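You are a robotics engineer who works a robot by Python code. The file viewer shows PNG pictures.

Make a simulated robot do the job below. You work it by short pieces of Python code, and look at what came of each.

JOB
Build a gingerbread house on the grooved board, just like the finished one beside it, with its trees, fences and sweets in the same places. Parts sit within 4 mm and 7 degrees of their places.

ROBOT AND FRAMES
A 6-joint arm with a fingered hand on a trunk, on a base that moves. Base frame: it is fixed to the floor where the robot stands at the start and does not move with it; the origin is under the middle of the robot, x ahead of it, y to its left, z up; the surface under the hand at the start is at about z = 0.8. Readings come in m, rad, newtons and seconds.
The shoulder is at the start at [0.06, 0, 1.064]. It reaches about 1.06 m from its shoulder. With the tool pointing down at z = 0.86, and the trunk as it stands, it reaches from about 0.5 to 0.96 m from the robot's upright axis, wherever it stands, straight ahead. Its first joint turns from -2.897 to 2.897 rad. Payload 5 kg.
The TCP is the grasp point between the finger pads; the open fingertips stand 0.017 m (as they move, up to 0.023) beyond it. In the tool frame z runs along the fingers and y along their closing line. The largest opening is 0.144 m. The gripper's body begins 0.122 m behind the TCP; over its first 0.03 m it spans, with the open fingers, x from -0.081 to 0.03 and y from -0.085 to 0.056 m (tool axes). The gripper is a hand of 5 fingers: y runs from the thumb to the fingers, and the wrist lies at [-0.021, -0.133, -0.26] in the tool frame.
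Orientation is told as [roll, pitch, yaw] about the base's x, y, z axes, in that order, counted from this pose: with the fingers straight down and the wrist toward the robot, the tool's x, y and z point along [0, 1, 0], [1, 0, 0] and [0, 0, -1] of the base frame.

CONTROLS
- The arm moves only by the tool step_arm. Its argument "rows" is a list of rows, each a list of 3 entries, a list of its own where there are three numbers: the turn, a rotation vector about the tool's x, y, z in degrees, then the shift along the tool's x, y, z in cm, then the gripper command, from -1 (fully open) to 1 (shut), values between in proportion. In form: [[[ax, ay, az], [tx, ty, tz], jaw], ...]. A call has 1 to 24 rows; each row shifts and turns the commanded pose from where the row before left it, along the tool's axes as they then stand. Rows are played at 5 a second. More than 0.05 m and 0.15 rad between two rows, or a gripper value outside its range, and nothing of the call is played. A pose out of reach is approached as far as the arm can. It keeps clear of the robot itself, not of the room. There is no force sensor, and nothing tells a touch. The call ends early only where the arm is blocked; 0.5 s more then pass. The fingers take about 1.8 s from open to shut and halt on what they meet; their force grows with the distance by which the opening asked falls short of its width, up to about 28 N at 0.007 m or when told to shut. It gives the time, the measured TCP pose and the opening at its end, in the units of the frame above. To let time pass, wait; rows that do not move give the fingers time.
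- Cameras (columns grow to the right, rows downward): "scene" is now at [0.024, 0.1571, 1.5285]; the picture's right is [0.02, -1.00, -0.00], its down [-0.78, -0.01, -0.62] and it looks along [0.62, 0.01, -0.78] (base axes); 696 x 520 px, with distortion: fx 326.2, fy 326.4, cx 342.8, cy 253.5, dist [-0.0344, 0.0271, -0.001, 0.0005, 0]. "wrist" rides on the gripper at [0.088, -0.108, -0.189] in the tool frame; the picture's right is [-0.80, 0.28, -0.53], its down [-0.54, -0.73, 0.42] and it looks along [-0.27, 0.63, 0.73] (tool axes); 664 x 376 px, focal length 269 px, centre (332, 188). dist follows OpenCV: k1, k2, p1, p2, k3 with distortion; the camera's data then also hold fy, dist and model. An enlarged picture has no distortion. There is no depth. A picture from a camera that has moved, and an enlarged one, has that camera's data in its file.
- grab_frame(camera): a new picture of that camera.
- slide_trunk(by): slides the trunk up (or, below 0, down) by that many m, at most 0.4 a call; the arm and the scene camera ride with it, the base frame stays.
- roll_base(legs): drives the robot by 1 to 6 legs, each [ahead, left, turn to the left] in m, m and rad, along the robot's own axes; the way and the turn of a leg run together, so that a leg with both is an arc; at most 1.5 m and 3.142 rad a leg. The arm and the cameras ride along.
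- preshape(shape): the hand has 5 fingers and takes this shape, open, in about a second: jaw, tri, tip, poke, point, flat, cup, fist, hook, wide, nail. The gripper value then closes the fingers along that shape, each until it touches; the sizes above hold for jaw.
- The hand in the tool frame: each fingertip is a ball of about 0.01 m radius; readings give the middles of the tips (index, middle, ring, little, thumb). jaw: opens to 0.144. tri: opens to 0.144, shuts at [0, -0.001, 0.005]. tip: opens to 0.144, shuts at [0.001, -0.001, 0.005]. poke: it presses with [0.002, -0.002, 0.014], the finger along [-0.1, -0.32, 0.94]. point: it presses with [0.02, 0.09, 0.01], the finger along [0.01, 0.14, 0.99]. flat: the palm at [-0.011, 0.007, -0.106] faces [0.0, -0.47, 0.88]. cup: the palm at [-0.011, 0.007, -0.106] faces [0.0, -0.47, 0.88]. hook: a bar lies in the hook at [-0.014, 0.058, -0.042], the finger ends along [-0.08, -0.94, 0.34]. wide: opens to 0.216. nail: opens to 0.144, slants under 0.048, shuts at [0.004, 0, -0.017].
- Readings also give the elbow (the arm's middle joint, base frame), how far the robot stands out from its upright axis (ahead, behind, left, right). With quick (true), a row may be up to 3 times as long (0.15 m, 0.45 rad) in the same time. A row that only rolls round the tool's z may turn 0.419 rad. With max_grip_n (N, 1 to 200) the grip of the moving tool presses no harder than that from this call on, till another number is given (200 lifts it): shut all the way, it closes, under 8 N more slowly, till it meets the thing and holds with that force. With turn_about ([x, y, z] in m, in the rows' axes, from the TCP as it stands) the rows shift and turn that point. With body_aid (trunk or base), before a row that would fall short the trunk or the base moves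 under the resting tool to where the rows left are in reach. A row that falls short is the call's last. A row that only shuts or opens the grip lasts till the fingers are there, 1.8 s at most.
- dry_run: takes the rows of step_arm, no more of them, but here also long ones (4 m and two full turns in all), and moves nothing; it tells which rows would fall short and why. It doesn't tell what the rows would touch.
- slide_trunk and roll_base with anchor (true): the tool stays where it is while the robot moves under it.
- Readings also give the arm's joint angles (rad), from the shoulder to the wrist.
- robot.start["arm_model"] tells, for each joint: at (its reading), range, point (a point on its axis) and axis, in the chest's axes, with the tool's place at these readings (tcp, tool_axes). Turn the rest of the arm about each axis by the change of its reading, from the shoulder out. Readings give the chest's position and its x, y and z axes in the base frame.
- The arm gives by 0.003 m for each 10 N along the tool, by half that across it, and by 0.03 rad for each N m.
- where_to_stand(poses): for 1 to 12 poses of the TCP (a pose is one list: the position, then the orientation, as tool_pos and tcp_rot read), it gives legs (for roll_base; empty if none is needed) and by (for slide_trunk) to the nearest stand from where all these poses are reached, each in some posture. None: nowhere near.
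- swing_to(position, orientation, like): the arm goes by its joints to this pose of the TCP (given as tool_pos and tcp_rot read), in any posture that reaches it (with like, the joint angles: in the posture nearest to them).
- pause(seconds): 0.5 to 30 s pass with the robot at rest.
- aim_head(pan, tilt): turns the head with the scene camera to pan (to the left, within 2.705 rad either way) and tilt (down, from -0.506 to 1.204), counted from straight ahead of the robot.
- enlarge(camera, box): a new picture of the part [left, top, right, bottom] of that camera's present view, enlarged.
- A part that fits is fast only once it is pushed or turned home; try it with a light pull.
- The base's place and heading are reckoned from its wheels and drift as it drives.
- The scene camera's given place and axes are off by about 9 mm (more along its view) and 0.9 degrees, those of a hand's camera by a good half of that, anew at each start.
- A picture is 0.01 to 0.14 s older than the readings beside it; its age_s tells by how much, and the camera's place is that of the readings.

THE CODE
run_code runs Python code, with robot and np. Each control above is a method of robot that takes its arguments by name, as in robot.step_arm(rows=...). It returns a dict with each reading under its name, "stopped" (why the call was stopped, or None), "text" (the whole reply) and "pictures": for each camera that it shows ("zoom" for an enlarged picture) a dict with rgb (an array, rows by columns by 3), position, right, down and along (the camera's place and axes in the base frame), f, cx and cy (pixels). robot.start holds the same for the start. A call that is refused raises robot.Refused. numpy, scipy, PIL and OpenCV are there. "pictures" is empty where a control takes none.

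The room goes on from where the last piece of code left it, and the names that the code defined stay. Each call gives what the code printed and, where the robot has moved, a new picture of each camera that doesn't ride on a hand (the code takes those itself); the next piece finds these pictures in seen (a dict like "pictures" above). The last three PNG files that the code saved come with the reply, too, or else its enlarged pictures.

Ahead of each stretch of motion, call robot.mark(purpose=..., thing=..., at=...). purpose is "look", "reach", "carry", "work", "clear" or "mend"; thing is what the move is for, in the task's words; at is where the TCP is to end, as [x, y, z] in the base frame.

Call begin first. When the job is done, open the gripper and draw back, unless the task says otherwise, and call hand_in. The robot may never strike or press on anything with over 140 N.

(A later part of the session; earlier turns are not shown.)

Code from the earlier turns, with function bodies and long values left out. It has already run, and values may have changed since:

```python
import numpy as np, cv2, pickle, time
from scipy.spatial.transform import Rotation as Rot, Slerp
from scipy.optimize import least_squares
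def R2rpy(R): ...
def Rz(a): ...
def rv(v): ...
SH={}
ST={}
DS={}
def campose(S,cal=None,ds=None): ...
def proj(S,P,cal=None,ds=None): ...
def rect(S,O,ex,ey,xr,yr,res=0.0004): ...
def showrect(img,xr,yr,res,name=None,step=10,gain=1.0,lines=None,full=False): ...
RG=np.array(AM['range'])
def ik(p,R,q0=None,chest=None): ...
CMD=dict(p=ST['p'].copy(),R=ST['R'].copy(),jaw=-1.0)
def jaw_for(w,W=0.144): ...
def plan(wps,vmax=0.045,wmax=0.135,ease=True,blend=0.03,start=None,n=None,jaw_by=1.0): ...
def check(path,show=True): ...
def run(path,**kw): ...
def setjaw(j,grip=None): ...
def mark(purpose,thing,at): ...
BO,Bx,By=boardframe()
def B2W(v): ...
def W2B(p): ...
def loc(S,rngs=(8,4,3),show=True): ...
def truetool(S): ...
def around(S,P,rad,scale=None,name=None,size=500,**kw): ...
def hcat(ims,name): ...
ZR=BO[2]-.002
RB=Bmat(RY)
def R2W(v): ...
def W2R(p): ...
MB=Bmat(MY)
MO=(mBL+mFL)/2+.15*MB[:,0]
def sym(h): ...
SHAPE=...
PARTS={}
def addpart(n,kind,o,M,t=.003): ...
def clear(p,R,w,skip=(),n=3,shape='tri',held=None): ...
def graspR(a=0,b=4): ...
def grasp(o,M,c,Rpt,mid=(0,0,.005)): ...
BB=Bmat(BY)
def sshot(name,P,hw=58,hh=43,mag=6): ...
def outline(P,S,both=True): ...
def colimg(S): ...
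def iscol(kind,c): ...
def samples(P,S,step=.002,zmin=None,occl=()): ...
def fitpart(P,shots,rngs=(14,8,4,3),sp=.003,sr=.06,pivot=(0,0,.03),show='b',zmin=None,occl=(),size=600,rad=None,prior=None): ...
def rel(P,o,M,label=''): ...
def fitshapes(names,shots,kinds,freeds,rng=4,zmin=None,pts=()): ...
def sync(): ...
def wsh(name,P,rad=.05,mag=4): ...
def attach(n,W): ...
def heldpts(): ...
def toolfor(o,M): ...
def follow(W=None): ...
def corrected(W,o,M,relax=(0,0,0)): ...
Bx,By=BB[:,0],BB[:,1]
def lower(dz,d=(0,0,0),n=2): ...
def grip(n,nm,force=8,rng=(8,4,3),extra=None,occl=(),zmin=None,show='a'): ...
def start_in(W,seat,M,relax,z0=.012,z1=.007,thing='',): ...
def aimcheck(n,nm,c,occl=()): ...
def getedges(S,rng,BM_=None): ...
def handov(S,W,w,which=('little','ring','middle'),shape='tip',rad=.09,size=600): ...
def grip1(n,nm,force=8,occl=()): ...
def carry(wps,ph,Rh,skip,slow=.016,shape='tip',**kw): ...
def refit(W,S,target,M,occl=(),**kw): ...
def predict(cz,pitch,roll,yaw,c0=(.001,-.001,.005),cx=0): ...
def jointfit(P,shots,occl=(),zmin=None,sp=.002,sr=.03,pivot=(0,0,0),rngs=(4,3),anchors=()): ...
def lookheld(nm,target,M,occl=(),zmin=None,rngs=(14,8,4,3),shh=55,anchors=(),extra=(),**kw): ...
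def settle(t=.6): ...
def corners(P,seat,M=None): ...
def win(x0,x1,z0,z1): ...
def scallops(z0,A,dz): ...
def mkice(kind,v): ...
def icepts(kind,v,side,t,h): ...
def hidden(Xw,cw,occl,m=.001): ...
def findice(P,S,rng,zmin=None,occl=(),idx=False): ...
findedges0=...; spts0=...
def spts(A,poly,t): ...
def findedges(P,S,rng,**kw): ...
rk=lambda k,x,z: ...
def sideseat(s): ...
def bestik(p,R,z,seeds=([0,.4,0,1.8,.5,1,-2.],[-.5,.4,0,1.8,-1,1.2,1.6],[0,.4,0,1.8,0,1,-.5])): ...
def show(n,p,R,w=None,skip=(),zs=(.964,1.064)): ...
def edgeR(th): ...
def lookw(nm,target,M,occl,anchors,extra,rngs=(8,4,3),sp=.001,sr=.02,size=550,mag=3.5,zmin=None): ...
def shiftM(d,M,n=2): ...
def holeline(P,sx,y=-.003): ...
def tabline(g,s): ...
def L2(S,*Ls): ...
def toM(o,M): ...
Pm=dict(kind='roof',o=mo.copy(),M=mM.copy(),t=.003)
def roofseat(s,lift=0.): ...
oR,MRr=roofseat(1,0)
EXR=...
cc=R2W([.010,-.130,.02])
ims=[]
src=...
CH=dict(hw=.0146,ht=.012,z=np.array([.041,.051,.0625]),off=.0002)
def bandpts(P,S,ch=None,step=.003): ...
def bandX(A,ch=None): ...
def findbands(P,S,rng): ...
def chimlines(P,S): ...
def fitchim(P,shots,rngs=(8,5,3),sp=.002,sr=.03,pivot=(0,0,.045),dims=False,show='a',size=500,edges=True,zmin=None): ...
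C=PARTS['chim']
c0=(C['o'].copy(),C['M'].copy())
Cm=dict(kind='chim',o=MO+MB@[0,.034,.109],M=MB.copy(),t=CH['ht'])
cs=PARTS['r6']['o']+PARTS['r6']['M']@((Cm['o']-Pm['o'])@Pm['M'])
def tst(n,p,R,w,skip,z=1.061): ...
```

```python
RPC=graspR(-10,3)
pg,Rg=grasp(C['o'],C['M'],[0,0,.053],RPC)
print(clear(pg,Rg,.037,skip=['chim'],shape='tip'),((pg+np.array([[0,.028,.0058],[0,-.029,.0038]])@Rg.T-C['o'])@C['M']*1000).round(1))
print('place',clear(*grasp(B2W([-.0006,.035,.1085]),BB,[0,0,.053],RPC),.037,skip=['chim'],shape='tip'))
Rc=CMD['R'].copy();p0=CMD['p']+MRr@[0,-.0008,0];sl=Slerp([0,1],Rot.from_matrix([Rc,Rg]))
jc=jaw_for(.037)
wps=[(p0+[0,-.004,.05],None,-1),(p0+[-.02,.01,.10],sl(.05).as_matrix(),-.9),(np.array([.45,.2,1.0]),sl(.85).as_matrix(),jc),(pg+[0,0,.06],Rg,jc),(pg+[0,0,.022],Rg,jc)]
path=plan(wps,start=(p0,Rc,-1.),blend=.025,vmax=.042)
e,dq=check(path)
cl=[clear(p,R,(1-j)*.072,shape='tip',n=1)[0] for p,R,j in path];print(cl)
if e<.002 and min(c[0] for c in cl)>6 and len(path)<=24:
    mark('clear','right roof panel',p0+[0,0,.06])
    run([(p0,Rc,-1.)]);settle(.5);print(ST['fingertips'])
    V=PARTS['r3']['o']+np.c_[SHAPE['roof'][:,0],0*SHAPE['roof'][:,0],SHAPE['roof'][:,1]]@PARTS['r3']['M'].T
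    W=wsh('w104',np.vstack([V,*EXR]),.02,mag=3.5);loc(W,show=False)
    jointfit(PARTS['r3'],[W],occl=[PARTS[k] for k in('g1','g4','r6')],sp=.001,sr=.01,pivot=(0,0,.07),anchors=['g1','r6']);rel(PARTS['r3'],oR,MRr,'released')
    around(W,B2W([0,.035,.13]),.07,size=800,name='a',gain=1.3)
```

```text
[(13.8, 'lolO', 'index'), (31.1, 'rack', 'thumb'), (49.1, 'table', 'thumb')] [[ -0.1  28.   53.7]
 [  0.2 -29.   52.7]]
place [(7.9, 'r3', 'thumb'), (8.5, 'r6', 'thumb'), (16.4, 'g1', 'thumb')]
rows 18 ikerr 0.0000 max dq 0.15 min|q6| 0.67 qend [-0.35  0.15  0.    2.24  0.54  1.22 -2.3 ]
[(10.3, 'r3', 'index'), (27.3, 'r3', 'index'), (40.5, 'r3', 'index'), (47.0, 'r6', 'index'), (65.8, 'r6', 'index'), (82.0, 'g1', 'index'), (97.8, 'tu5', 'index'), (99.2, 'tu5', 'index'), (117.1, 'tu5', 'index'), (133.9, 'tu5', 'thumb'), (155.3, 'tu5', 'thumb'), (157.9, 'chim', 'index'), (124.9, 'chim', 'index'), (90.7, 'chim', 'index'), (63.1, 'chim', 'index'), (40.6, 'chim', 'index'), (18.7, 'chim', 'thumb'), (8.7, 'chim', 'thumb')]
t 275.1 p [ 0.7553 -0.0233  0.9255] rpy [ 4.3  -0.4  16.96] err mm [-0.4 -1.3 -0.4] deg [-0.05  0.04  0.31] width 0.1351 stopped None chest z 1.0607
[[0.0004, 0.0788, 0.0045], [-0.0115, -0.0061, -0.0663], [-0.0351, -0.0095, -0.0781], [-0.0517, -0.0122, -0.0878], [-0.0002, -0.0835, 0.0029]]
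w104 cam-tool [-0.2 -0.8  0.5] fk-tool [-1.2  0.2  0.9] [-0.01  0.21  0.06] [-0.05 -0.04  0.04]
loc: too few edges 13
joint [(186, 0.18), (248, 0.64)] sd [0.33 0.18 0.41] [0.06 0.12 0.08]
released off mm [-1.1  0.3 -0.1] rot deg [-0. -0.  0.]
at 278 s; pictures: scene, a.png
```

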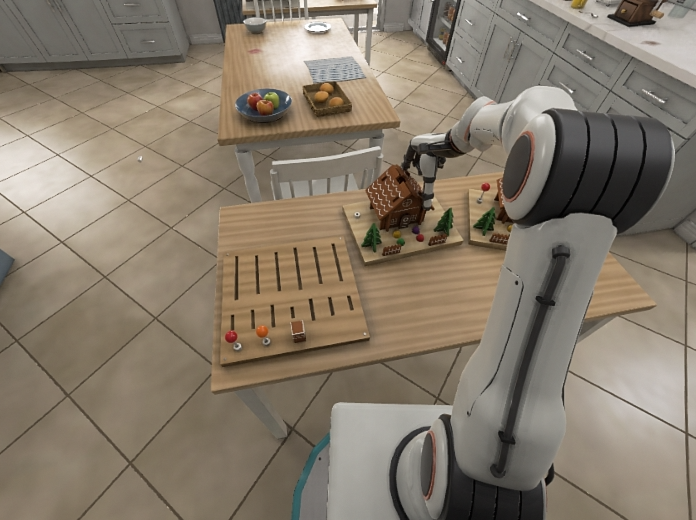

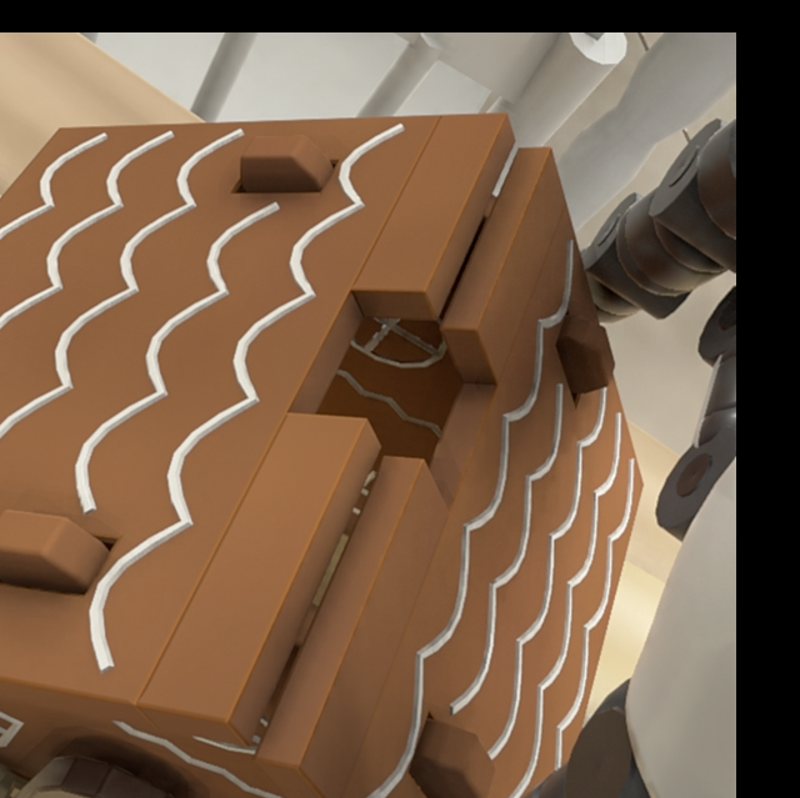

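```python
Wn=wsh('w105',B2W([[0,.035,.135]]),.035,mag=6);DS['w105']=DS['w104'].copy()
S=sshot('s105',B2W([0,.035,.125]),hw=40,hh=35);DS['s105']=DS['s102'].copy()
# rectify both roofs' top faces about the notch (x along the ridge = board y)
ims=[]
for k in('r6','r3'):
    Q=PARTS[k];o=Q['o']+Q['M']@[0,-.003,0];o=o+By*(.035-W2B(o)[1])
    for Z in(Wn,S):
        if k=='r3' and Z is S: continue
        im=rect(Z,o,By,Q['M'][:,2],(-.02,.02),(.09,.12),res=.00007)
        ims.append(showrect(im,(-.02,.02),(.09,.12),.00007,step=2,gain=1.3,full=True))
hcat(ims,'a')
print([ (k,(W2B(PARTS[k]['o'])*1000).round(2)) for k in('r6','r3')])
def notchl(Q,Z): 
    return [proj(Z,Q['o']+np.array([[-.0136,y,.113],[-.0136,y,.0989],[.0136,y,.0989],[.0136,y,.113]])@Q['M'].T) for y in(-.003,.003)]
hcat([around(Z,B2W([0,.035,.135]),.025,size=700,gain=1.3,lines=notchl(PARTS['r6'],Z)+notchl(PARTS['r3'],Z)) for Z in(Wn,S)],'b')
```

```text
w105 cam-tool [-0.3 -0.8  0.5] fk-tool [-1.2  0.2  0.9] [-0.01  0.21  0.06] [-0.05 -0.04  0.04]
[('r6', array([-82.61,  35.11,  59.98])), ('r3', array([81.53, 34.  , 59.89]))]
at 281 s; pictures: a.png, b.png
```

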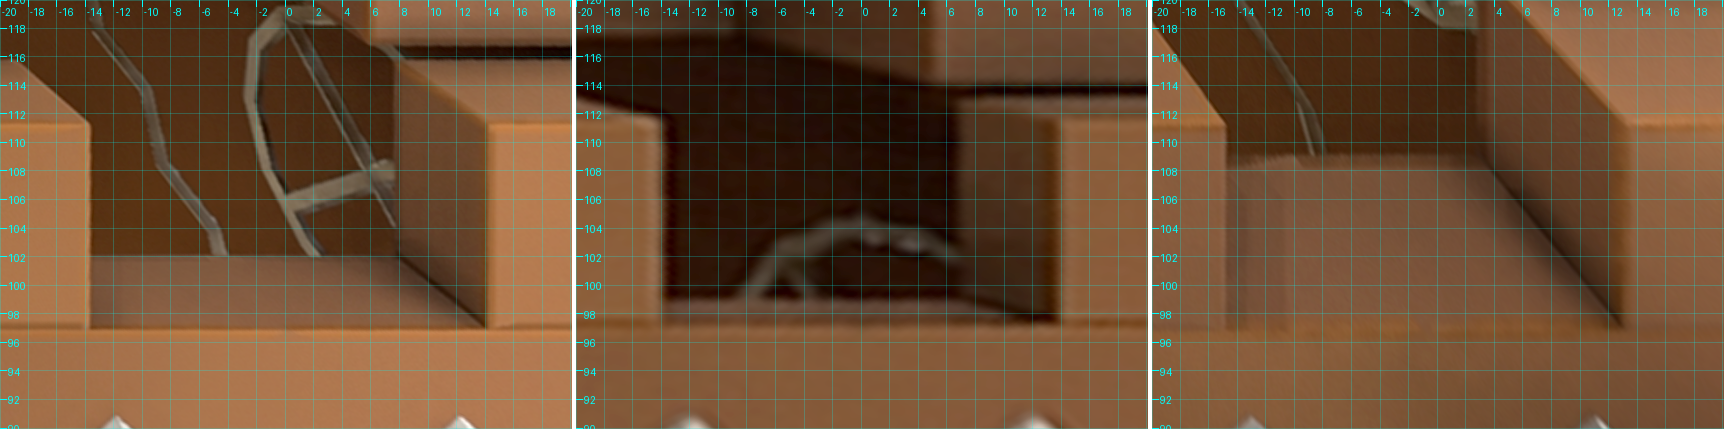

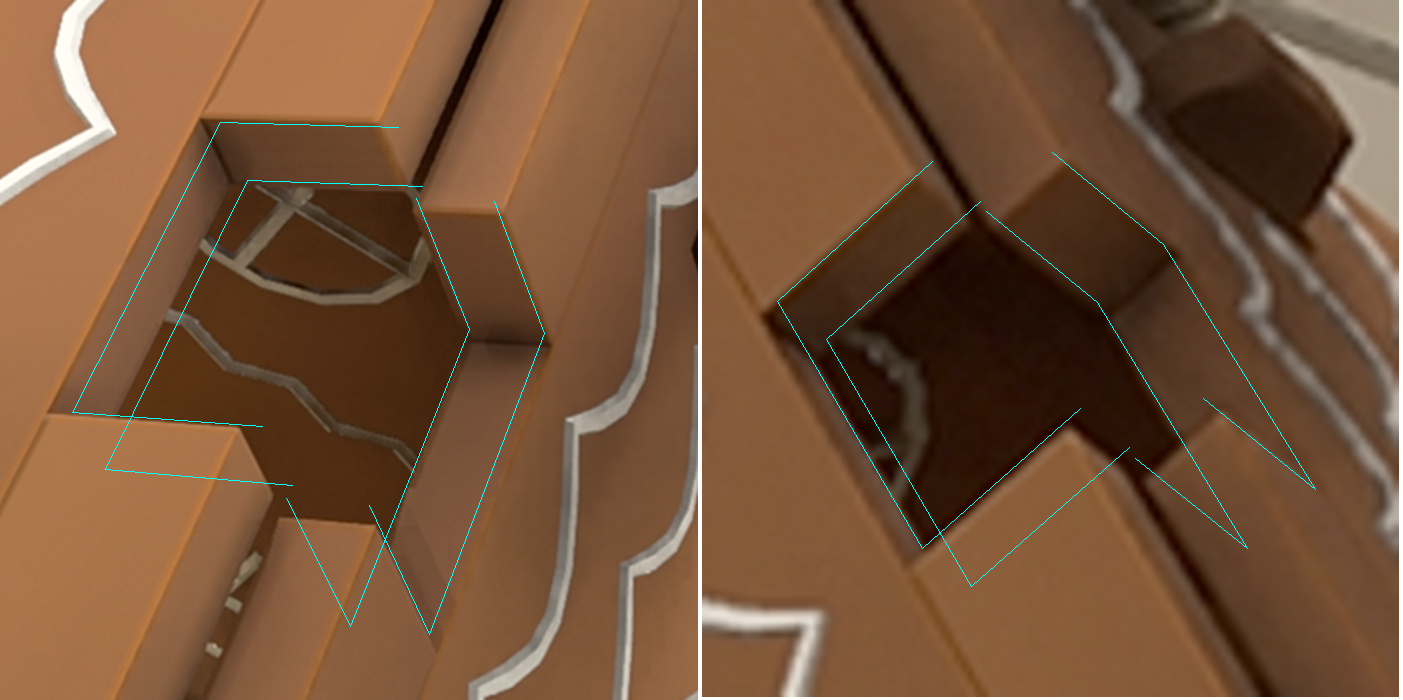

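```python
SHAPE['roof']=sym([(0,0),(64,0),(64,111.3),(14,111.3),(14,97.1),(0,97.1)])
wps[-1]=(pg+[0,0,.012],Rg,jc)
path=plan(wps,blend=.025,vmax=.042)
e,dq=check(path)
cl=[clear(p,R,(1-j)*.072,shape='tip',n=1)[0] for p,R,j in path];print(cl[:2],cl[-4:])
mark('reach','chimney',pg)
run(path);settle()
print(ST['fingertips'])
W=wsh('w106',[C['o']+[0,0,.035]],.05,mag=5)
S=sshot('s106',C['o']+[0,0,.04],hw=25,hh=25);DS['s106']=DS['s102'].copy()
c1=(C['o'].copy(),C['M'].copy())
fitchim(C,[W],sp=.002,sr=.004,zmin=ZR+.002);rel(C,*c1)
tp,tR=truetool(W);T=tp+np.array(ST['fingertips'])[[0,4]]@tR.T
print('tips in part',((T-C['o'])@C['M']*1000).round(1))
around(S,C['o']+[0,0,.045],.05,size=500,name='b')
```

```text
rows 18 ikerr 0.0000 max dq 0.16 min|q6| 0.68 qend [-0.35  0.17  0.    2.25  0.56  1.2  -2.32]
[(10.7, 'r3', 'index'), (27.6, 'r3', 'index')] [(57.9, 'chim', 'index'), (34.5, 'chim', 'thumb'), (11.3, 'chim', 'thumb'), (5.7, 'chim', 'thumb')]
t 285.0 p [0.3339 0.2671 0.877 ] rpy [  9.85  -3.27 102.96] err mm [-3.9 -2.5 -1.9] deg [-0.38 -0.02  0.12] width 0.0343 stopped None chest z 1.0623
[[0.0002, 0.0291, 0.0061], [-0.0115, -0.0061, -0.0663], [-0.0342, -0.0099, -0.0782], [-0.0517, -0.0125, -0.0885], [0.001, -0.0297, 0.0046]]
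w106 cam-tool [2.5 1.  0.5] fk-tool [1.6 0.6 2.9] [-0.26 -0.04  0.08] [-0.02 -0.15 -0.  ]
chim n [18] [6] med 0.19 sd [0.18 0.44 0.83] [0.18 0.14 0.19]
 off mm [-1.1 -1.7  1.3] rot deg [-0.2  0.  -0. ]
tips in part [[ -2.3  29.4  63.4]
 [ -2.6 -29.4  62.1]]
at 286 s; pictures: scene, a.png, b.png
```

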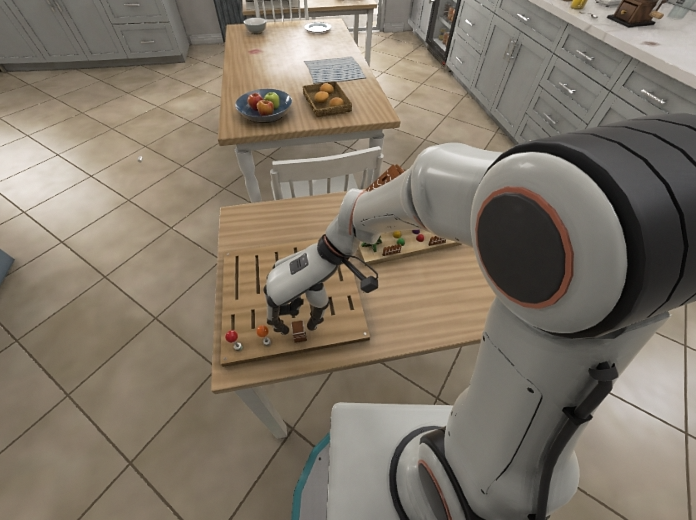

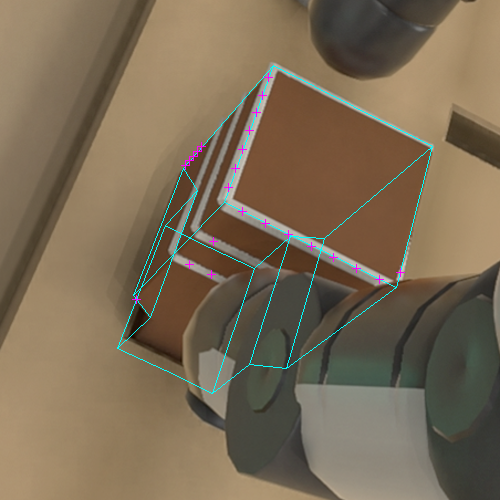

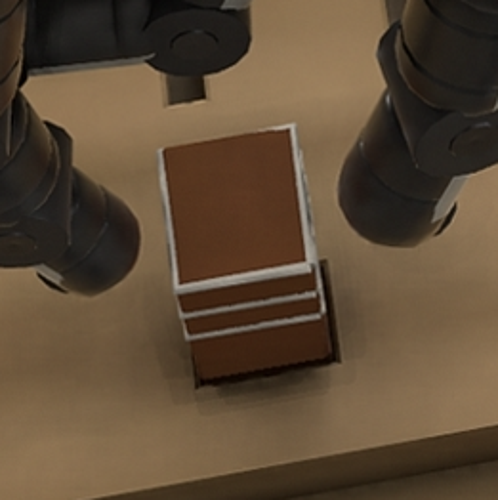

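```python
shiftM([.0024,0,-.0105],C['M'],n=2)
setjaw(1.0,grip=10)
print(ST['fingertips'])
W=wsh('w107',[C['o']+[0,0,.035]],.05,mag=5)
c1=(C['o'].copy(),C['M'].copy())
fitchim(C,[W],sp=[.002,.002,.0005],sr=.015,zmin=ZR+.002);rel(C,*c1)
tp,tR=truetool(W);T=tp+np.array(ST['fingertips'])[[0,4]]@tR.T
print('tips in part',((T-C['o'])@C['M']*1000).round(1))
attach('chim',W)
```

```text
t 286.3 p [0.3387 0.2674 0.867 ] rpy [  9.91  -3.38 102.96] err mm [-1.5 -2.9 -1.4] deg [-0.28  0.06  0.12] width 0.0343 stopped None chest z 1.0623
t 287.6 p [0.3388 0.2671 0.8673] rpy [  9.85  -3.38 102.96] err mm [-1.4 -3.2 -1.1] deg [-0.27  0.01  0.12] width 0.0207 stopped None chest z 1.0623
[[0.0015, 0.0201, 0.0064], [-0.0123, -0.0049, -0.0748], [-0.035, -0.0102, -0.0853], [-0.0502, -0.0112, -0.0936], [-0.0001, -0.0225, 0.0039]]
w107 cam-tool [-1.1  2.3 -0.2] fk-tool [-0.8  1.5  2.3] [-0.23  0.05  0.03] [-0.03 -0.16  0.03]
chim n [12] [8] med 0.09 sd [0.11 0.27 0.49] [0.22 0.17 0.38]
 off mm [-0.1 -0.1 -0. ] rot deg [0.7 0.3 0.7]
tips in part [[ -0.5  21.   52.4]
 [  1.1 -21.6  53. ]]
in tool [-7.9 -2.8 57.1] [-2.1 -9.7  0.4]
at 288 s; pictures: scene, a.png
```

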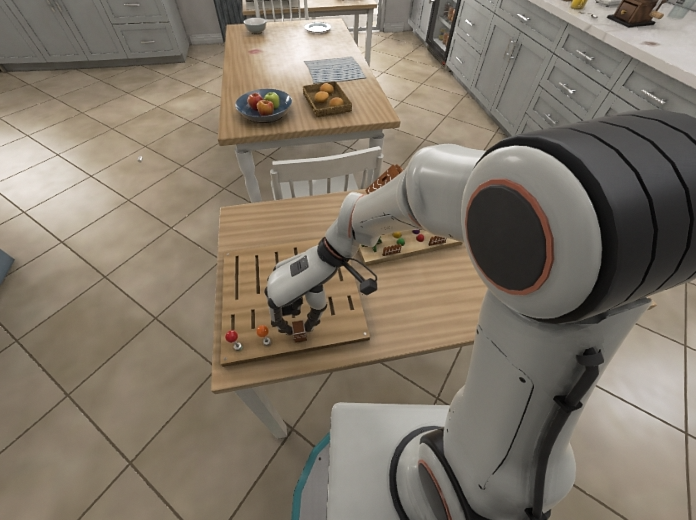

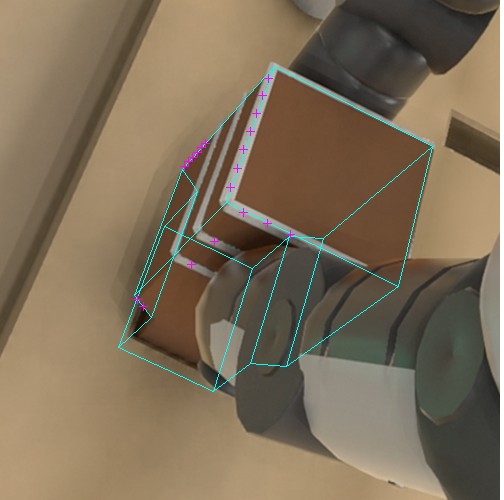

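```python
oC=B2W([-.0007,.03465,.1085])
ph,Rh=toolfor(oC+[0,0,.039],BB)
print(ph,np.degrees(R2rpy(Rh)))
Rc=CMD['R'].copy();sl=Slerp([0,1],Rot.from_matrix([Rc,Rh]));p0=CMD['p'].copy()
pre=[(p0+[0,0,z],Rc,CMD['jaw']) for z in(.005,.016,.036)]
wps=[(p0+[0.005,0,.075],None,None),(np.array([.58,.13,1.045]),sl(.7).as_matrix(),None),(ph+[-.01,.008,.03],Rh,None),(ph,Rh,None)]
path=pre+plan(wps,start=pre[-1],blend=.025,vmax=.04)
e,dq=check(path)
cl=[clear(p,R,.024,skip=['chim'],shape='tip',held=heldpts(),n=1)[0] for p,R,j in path];print(cl)
assert e<.002 and min(c[0] for c in cl[2:])>4
mark('carry','chimney',toolfor(oC,BB)[0])
run(path);settle()
def lookchim(nm,zmin=None,rngs=(8,5,3),sr=.03):
    follow()
    r6=PARTS['r6'];V=[C['o']+[0,0,.064],B2W([-.06,-.03,.075]),B2W([-.06,.1,.075]),B2W([.05,-.03,.09]),B2W([0,-.01,.03])]
    W=wsh('w'+nm,V,.02,mag=4);S=sshot('s'+nm,B2W([0,0,.09]),hw=75,hh=62);loc(S,show=False)
    for Z in(W,S):
        Q=dict(r6);jointfit(Q,[Z],occl=[PARTS['r3']],sp=1e-5,sr=1e-4,anchors=['g1','r3'],rngs=(6,4,3))
    follow(W);fitchim(C,[W,S],rngs=rngs,sp=.002,sr=sr,pivot=(0,0,.053),zmin=zmin,size=600)
    attach('chim',W);rel(C,oC,BB,'chimney vs seat');return W,S
W,S=lookchim('108')
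```

```text
[0.7462 0.0146 1.0262] [ 9.7124 -2.0951 16.4044]
rows 19 ikerr 0.0000 max dq 0.13 min|q6| 0.87 qend [ 0.16  0.4   0.    1.51  0.39  0.87 -0.97]
[(-3.6, 'rack', 'HELD'), (7.4, 'rack', 'HELD'), (27.4, 'rack', 'HELD'), (43.9, 'lolO', 'index'), (63.7, 'lolO', 'HELD'), (86.2, 'rack', 'HELD'), (99.0, 'rack', 'HELD'), (111.8, 'rack', 'HELD'), (124.6, 'rack', 'HELD'), (134.8, 'tu5', 'HELD'), (110.6, 'tu5', 'HELD'), (92.7, 'tu5', 'HELD'), (82.5, 'tu5', 'HELD'), (82.1, 'tu5', 'HELD'), (62.0, 'g1', 'HELD'), (46.5, 'r6', 'HELD'), (33.2, 'r6', 'HELD'), (19.5, 'r3', 'HELD'), (6.8, 'r6', 'HELD')]
t 292.7 p [0.7443 0.0146 1.0263] rpy [ 9.74 -2.06 16.67] err mm [-1.9 -0.   0.1] deg [0.02 0.04 0.27] width 0.02 stopped None chest z 1.0619
w108 cam-tool [ 0.7  0.1 -1.9] fk-tool [ 1.4 -1.3  1.1] [-0.    0.16  0.07] [ 0.03 -0.09  0.02]
joint [(294, 0.26), (117, 0.6)] sd [0.01 0.01 0.01] [0.01 0.01 0.01]
joint [(247, 0.24), (214, 0.64)] sd [0.01 0.01 0.01] [0.01 0.01 0.01]
chim n [12, 23] [7, 17] med 0.29 sd [0.12 0.18 0.26] [0.15 0.26 0.46]
in tool [-8.7 -2.4 57.1] [ -1.9 -10.5  -0.1]
chimney vs seat off mm [ 0.5 -0.4 39.3] rot deg [ 0.2 -0.8 -0.2]
at 293 s; pictures: scene, a.png
```

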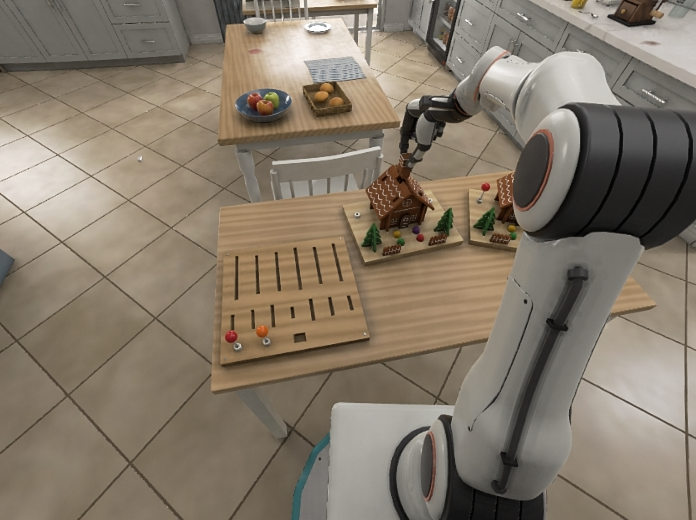

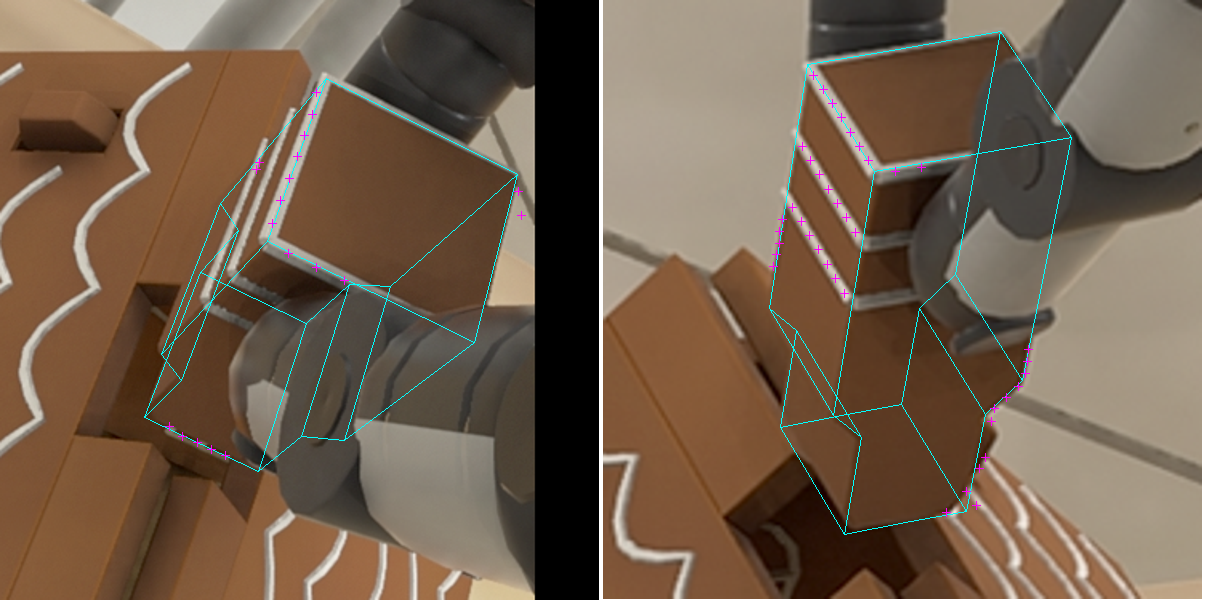

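```python
p0=CMD['p'].copy()
run([(p0+BB@[-.0003,.0005,-z],CMD['R'],CMD['jaw']) for z in(.004,.010,.014)])
settle()
W,S=lookchim('109',rngs=(5,3),zmin=BO[2]+.14)
hcat([around(Z,B2W([0,.035,.145]),.035,size=650,gain=1.4) for Z in(W,S)],'b')
```

```text
t 294.3 p [0.7466 0.0146 1.0135] rpy [ 9.74 -2.06 16.62] err mm [-0.  -0.4  1.3] deg [0.02 0.04 0.21] width 0.02 stopped None chest z 1.0619
w109 cam-tool [-0.2  0.9 -0.5] fk-tool [0.  0.3 2.1] [-0.01  0.2   0.18] [-0.01 -0.09  0.14]
joint [(286, 0.27), (112, 0.58)] sd [0.01 0.01 0.01] [0.01 0.01 0.01]
joint [(249, 0.37), (219, 0.4)] sd [0.01 0.01 0.01] [0.01 0.01 0.01]
chim n [12, 23] [0, 7] med 0.14 sd [0.15 0.3  0.27] [0.5  0.38 0.45]
in tool [-8.3 -2.4 57.4] [ -2.  -10.1  -0.4]
chimney vs seat off mm [-0.3  0.2 25.7] rot deg [ 0.  -0.4 -0.5]
at 295 s; pictures: scene, a.png, b.png
```

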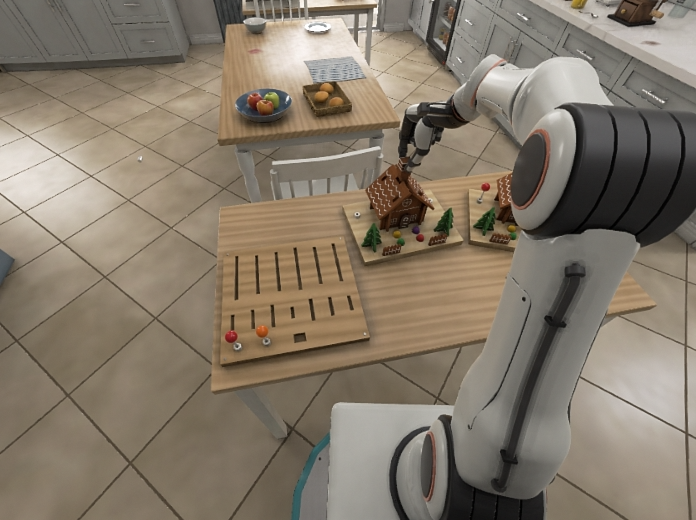

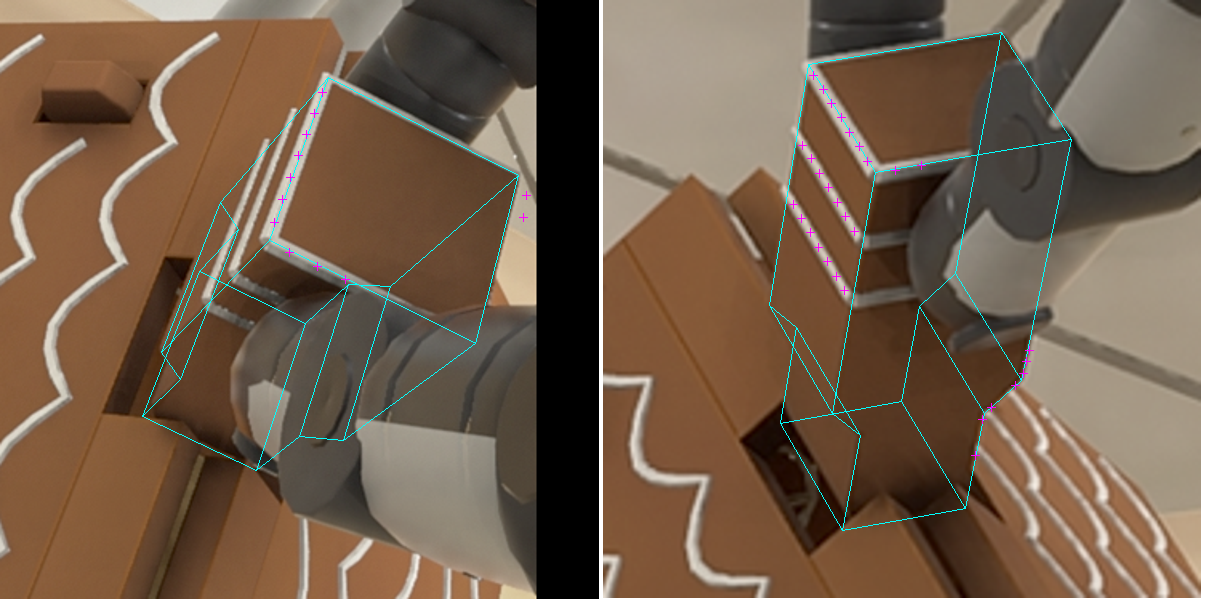

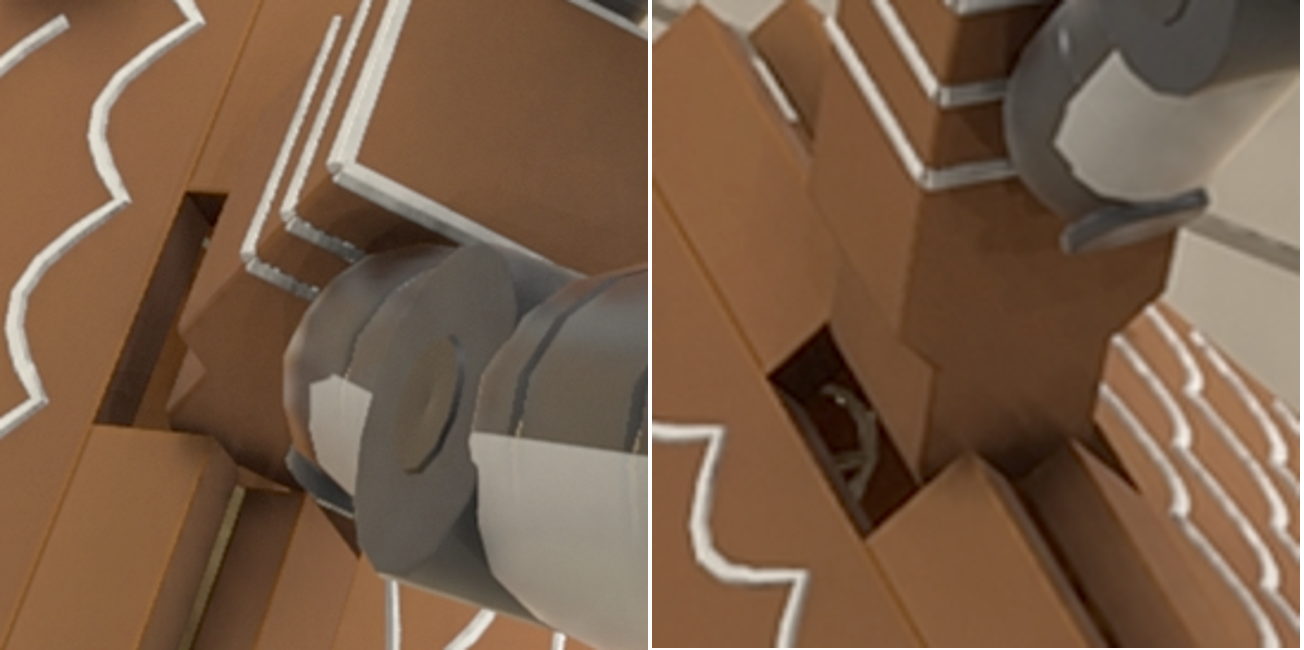

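```python
p0=CMD['p'].copy()
run([(p0+BB@[.0001,0,-z],CMD['R'],CMD['jaw']) for z in(.004,.009,.012)])
if ST['p'][2]-CMD['p'][2]<.0022:
    run([(p0+BB@[.0001,0,-z],CMD['R'],CMD['jaw']) for z in(.017,.022,.025,.0262)])
settle()
W,S=lookchim('110',rngs=(5,3),zmin=BO[2]+.14)
```

```text
t 295.8 p [0.7464 0.0128 1.001 ] rpy [ 9.74 -2.06 16.62] err mm [-0.3 -2.1  0.8] deg [0.02 0.04 0.21] width 0.0204 stopped None chest z 1.0619
t 296.8 p [0.7469 0.014  0.9865] rpy [ 9.74 -2.06 16.62] err mm [ 0.2 -0.9  0.5] deg [0.02 0.04 0.21] width 0.0205 stopped None chest z 1.062
w110 cam-tool [-1.4  1.5 -0.2] fk-tool [-0.4  0.9  1.2] [-0.02  0.24  0.19] [0.06 0.07 0.1 ]
joint [(290, 0.34), (114, 0.86)] sd [0.01 0.01 0.01] [0.01 0.01 0.01]
joint [(264, 0.33), (223, 0.43)] sd [0.01 0.01 0.01] [0.01 0.01 0.01]
chim n [10, 23] [0, 0] med 0.06 sd [0.19 0.48 0.31] [1.25 0.55 0.6 ]
in tool [-7.1 -2.  57.1] [-2.3 -9.2 -1.5]
chimney vs seat off mm [-0.7  1.   0.1] rot deg [-0.3  0.5 -1.5]
at 297 s; pictures: scene, a.png
```

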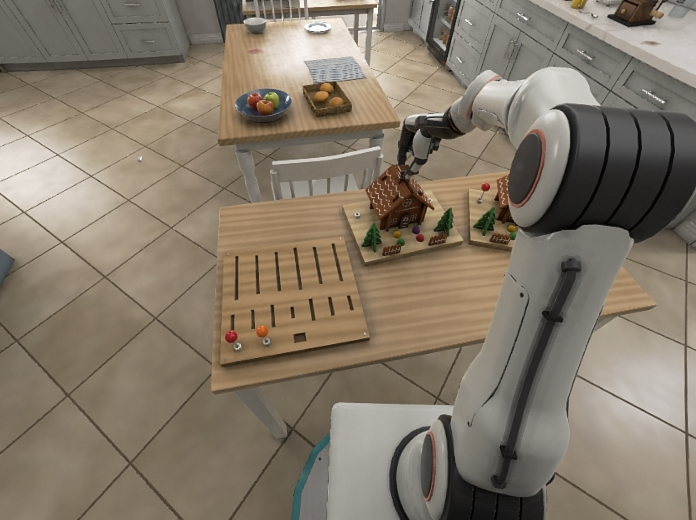

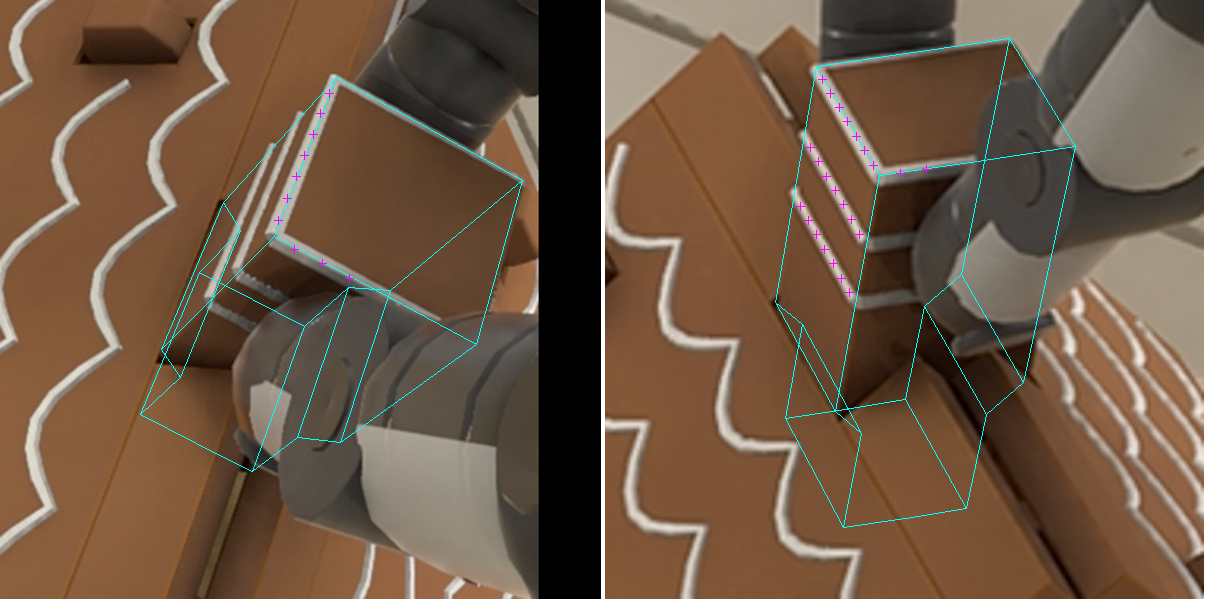

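```python
S=sshot('s111',R2W([-.098,-.13,.035]),hw=36,hh=27);DS['s111']=DS['s110'].copy()
Sm=sshot('s112',MO+MB@[-.12,.055,.035],hw=20,hh=20);DS['s112']=DS['s110'].copy()
S0=SH['s110']
hcat([around(S,R2W([-.13,-.13,.035]),.055,size=450,gain=1.2),around(S,R2W([-.065,-.13,.035]),.055,size=450,gain=1.2),around(Sm,MO+MB@[-.12,.055,.035],.055,size=450,gain=1.2),around(S0,B2W([-.12,.055,.012]),.02,size=450,gain=1.2)],'a')
for nm_,cc_ in(('R',R2W([-.13,-.13,.035])),('O',R2W([-.065,-.13,.035])),('sockL',B2W([-.12,.055,.012])),('sockR',B2W([.12,.055,.012]))):
  out=[]
  for k in SH:
    Q=SH[k]
    if Q['cam']!='wrist': continue
    uv=proj(Q,cc_[None])[0];h,w=Q['rgb'].shape[:2];cp,cR=campose(Q)
    if (cc_-cp)@cR[:,2]>0 and 40<uv[0]<w-40 and 40<uv[1]<h-40: out.append((k,round(float(np.linalg.norm(proj(Q,(cc_+cR[:,0]*.001)[None])[0]-uv)),1)))
  print(nm_,out)
```

```text
R [('w20', 2.6), ('w24', 5.6), ('w25', 4.9)]
O [('w20', 2.9), ('w45', 3.6), ('w46', 3.6)]
sockL [('w0', 3.1), ('w4', 2.3), ('w30', 2.6), ('w31', 2.7), ('w56', 3.7), ('w57', 3.7), ('w58', 3.7), ('w59', 3.8), ('w60', 3.7), ('w61', 3.8), ('w62', 3.8), ('w63', 3.8), ('w64', 3.8), ('w65', 3.9), ('w73', 3.1), ('w82', 3.4), ('w83', 3.8), ('w84', 3.9), ('w85', 4.0), ('w86', 4.4), ('w89', 2.7), ('w90', 2.7), ('w91', 2.8), ('w92', 2.8), ('w93', 2.9), ('w94', 2.9), ('w99', 3.3), ('w100', 3.4), ('w101', 3.4), ('w102', 3.4), ('w104', 3.4), ('w110', 3.2)]
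sockR [('w0', 2.5), ('w1', 2.3), ('w4', 2.8), ('w22', 2.9), ('w23', 2.9), ('w35', 2.5), ('w36', 2.6), ('w37', 2.6), ('w38', 2.6), ('w56', 2.9), ('w57', 2.9), ('w58', 2.9), ('w59', 2.9), ('w60', 2.9), ('w61', 2.9), ('w62', 3.0), ('w63', 2.9), ('w64', 3.0), ('w68', 2.4), ('w69', 2.4), ('w70', 2.4), ('w71', 2.4), ('w72', 2.4), ('w76', 2.6), ('w77', 2.8), ('w78', 2.9), ('w79', 3.1), ('w86', 2.5), ('w99', 2.8), ('w100', 2.8), ('w101', 2.9), ('w102', 2.9), ('w104', 2.9)]
at 297 s; pictures: a.png
```

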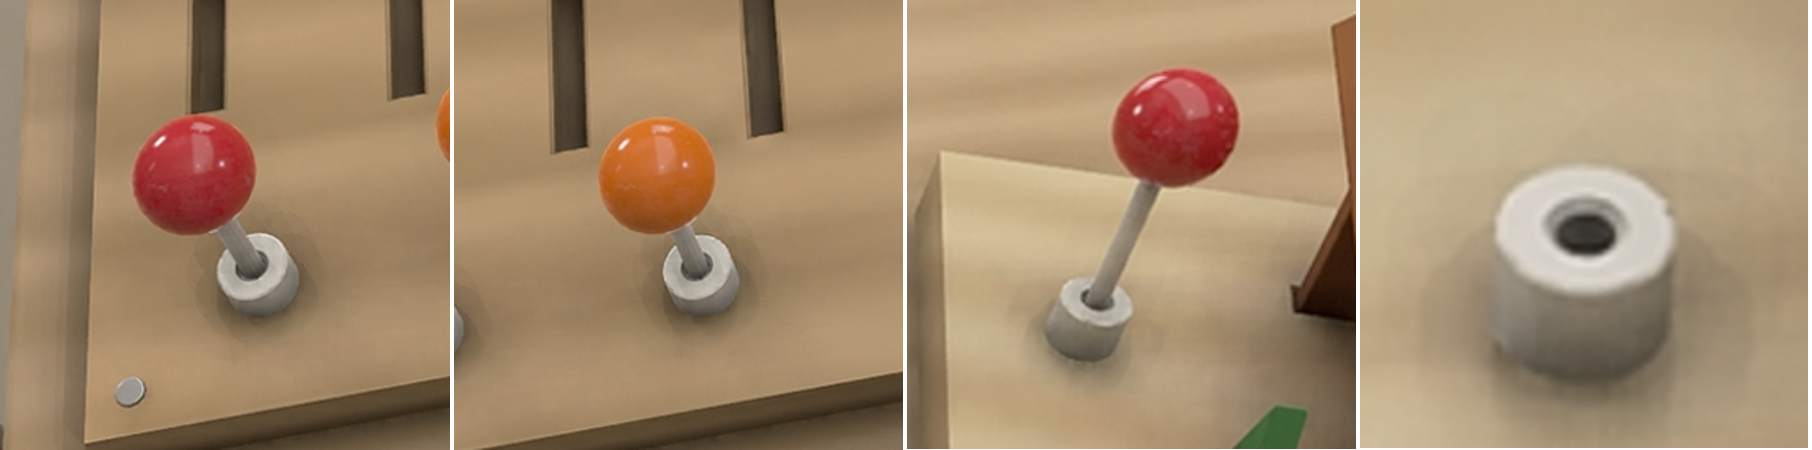

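```python
src='''
LOL=dict(r=.013,L=.062,rs=.002)
def ballscore(c,col):
    R,G,B=np.moveaxis(c+4,-1,0)
    return np.log(R/G) if col=='red' else np.log(R/B)
def findball(S,c,col,rng):
    cp,cR=campose(S);d=c-cp;D=np.linalg.norm(d);d/=D;a=np.cross(d,cR[:,1]);a/=np.linalg.norm(a);b=np.cross(d,a);r=LOL['r']
    an=np.linspace(0,2*np.pi,72,endpoint=False);U=np.cos(an)[:,None]*a+np.sin(an)[:,None]*b;N=U*np.sqrt(1-(r/D)**2)-d*r/D
    uv=proj(S,c+r*N);n=proj(S,c+r*N+U*.001)-uv;n/=np.linalg.norm(n,axis=1)[:,None]
    ss=np.arange(-rng-3,rng+3.01,.25);Q=(uv[:,None,:]+ss[None,:,None]*n[:,None,:]-.5).astype(np.float32)
    colr=np.exp(cv2.remap(colimg(S),Q[...,0],Q[...,1],cv2.INTER_LINEAR))-12;s=ballscore(colr,col);th=.55 if col=='red' else .85
    ok=np.zeros(len(an),bool);f=uv.copy();h,w=S['rgb'].shape[:2]
    for i in range(len(an)):
        ins=np.where(s[i]>th)[0]
        if len(ins)<6 or ins[-1]>len(ss)-12 or ins[-1]<12: continue
        j=ins[-1];ci,co=colr[i,max(j-12,0)],colr[i,min(j+11,len(ss)-1)]
        if co.max()<95 or (co[2]>.85*co[0] and co.max()<150): continue
        u=(colr[i,j-12:j+12]-ci)@(co-ci)/((co-ci)@(co-ci)+1e-6);k=np.argmax(u>.5)
        ok[i]=True;f[i]=uv[i]+n[i]*ss[j-12+k]
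    ok&=(uv[:,0]>6)&(uv[:,0]<w-6)&(uv[:,1]>6)&(uv[:,1]<h-6)
    return N[ok],f[ok],n[ok]
def findstick(S,c,ax,rng,smax):
    s=np.arange(.014,smax,.001);X=c+s[:,None]*ax;uv=proj(S,X);t=proj(S,X+ax*.001)-uv;t/=np.linalg.norm(t,axis=1)[:,None];n=np.stack([-t[:,1],t[:,0]],1)
    cp,cR=campose(S);d=X[len(X)//2]-cp;e=np.cross(d,ax);e/=np.linalg.norm(e);wpx=np.abs(((proj(S,X+e*.001)-uv)*n).sum(1))
    W_=wpx.mean();ss=np.arange(-rng-4*W_,rng+4*W_,.25);Q=(uv[:,None,:]+ss[None,:,None]*n[:,None,:]-.5).astype(np.float32)
    col=np.exp(cv2.remap(colimg(S),Q[...,0],Q[...,1],cv2.INTER_LINEAR))-12;wh=(col[...,2]+3)/(col[...,0]+3);ok=np.zeros(len(s),bool);f=uv.copy();wd=np.zeros(len(s));h,w=S['rgb'].shape[:2]
    from scipy.ndimage import uniform_filter1d
    for i in range(len(s)):
        sm=uniform_filter1d(wh[i],int(12*W_));j=np.argmax(sm-10*(np.abs(ss)>rng));hi=sm[j]
        if hi<.8: continue
        m=int(13*W_);l=wh[i,max(j-m,0)];r=wh[i,min(j+m,len(ss)-1)]
        if max(l,r)>hi-.1: continue
        a=b=j
        while a>0 and wh[i,a]>(hi+l)/2: a-=1
        while b<len(ss)-1 and wh[i,b]>(hi+r)/2: b+=1
        wd[i]=(ss[b]-ss[a])/wpx[i]
        if not 3.1<wd[i]<5.1: continue
        ok[i]=True;f[i]=uv[i]+n[i]*(ss[a]+ss[b])/2
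    ok&=(uv[:,0]>6)&(uv[:,0]<w-6)&(uv[:,1]>6)&(uv[:,1]<h-6)
    return s[ok],f[ok],n[ok],wd[ok]
def fitlol(c,ax,col,shots,rngs=(10,5,3),sp=.002,sa=.03,smax=.05,show='a',size=500,freer=False):
    c0,a0=np.array(c,float),np.array(ax,float);x=np.zeros(6);e1=np.cross(a0,[1.,0,0]);e1/=np.linalg.norm(e1);e2=np.cross(a0,e1);r0=LOL['r']
    sg=np.r_[np.ones(3)*sp,sa,sa,.001 if freer else 1e-6]
    def un(x): a=a0+e1*x[3]+e2*x[4];return c0+x[:3],a/np.linalg.norm(a),r0+x[5]
    for rng in rngs:
        c,ax,r=un(x);Bs=[findball(S,c,col,rng) for S in shots];Ts=[findstick(S,c,ax,rng,smax) for S in shots];k=max(.8,rng/4)*1.3
        def res(x):
            c,ax,r=un(x);o=[x/sg]
            for S,(N,f,n),(s,g,m,wd) in zip(shots,Bs,Ts):
                if len(N): o.append(np.arctan(((proj(S,c+r*N)-f)*n).sum(1)/k)*k/1.2)
                if len(s): o.append(np.arctan(((proj(S,c+s[:,None]*ax)-g)*m).sum(1)/k)*k/.8)
            return np.concatenate(o)
        q=least_squares(res,x,x_scale=sg);x=q.x;c,ax,LOL['r']=un(x)
    sd=np.sqrt(np.diag(np.linalg.pinv((q.jac*sg).T@(q.jac*sg))))*sg
    print('lol n',[len(b[0]) for b in Bs],[len(t[0]) for t in Ts],'stick w',[round(float(np.median(t[3])),1) for t in Ts if len(t[0])],'med %.2f'%np.median(np.abs(q.fun[6:])),'sd',(sd[:3]*1000).round(2),np.degrees(sd[3:5]).round(2),'r %.1f'%(LOL['r']*1000))
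    if show: hcat([around(S,c+ax*.03,.05,size=size,gain=1.2,lines=[proj(S,np.array([c,c+ax*LOL['L']]))],pts=np.vstack([b[1][::2],t[1][::2]])) for S,b,t in zip(shots,Bs,Ts)],show)
    return c,ax
def ring(S,c,r,n=40):
    a=np.linspace(0,2*np.pi,n);return proj(S,c+r*np.c_[np.cos(a),np.sin(a),0*a])
'''
open('lib15.py','w').write(src);exec(src)
DN=np.array([0,0,-1.])
cR_,aR_=fitlol(PARTS['lolR']['o'],DN,'red',[SH['s111'],SH['w20'],SH['w24']],freer=True,show='a');print((W2R(cR_)*1000).round(1),(aR_@RB).round(3))
cO_,aO_=fitlol(PARTS['lolO']['o'],DN,'orange',[SH['s111'],SH['w20'],SH['w45']],freer=True,show='b');print((W2R(cO_)*1000).round(1),(aO_@RB).round(3))
ims=[]
for k,sx in(('s110',-1),('w110',-1),('w86',-1),('s99',1),('w79',1)):
    c_=B2W([sx*.12,.055,.0117]);ims.append(around(SH[k],c_,.012,size=340,lines=[ring(SH[k],c_,r) for r in(.008,.0035)]))
hcat(ims,'c')
```

```text
lol n [69, 19, 72] [4, 0, 13] stick w [5.0, 4.9] med 0.44 sd [0.04 0.11 0.15] [0.41 0.11] r 12.5
[-129.5 -130.9   63. ] [ 0.001 -0.001 -1.   ]
<string>:5: RuntimeWarning: invalid value encountered in log
lol n [72, 51, 0] [5, 21, 0] stick w [4.8, 4.9] med 0.18 sd [0.06 0.08 0.11] [0.3  0.14] r 12.7
[ -64.9 -130.1   62.5] [ 0.005  0.    -1.   ]
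at 297 s; pictures: a.png, b.png, c.png
```

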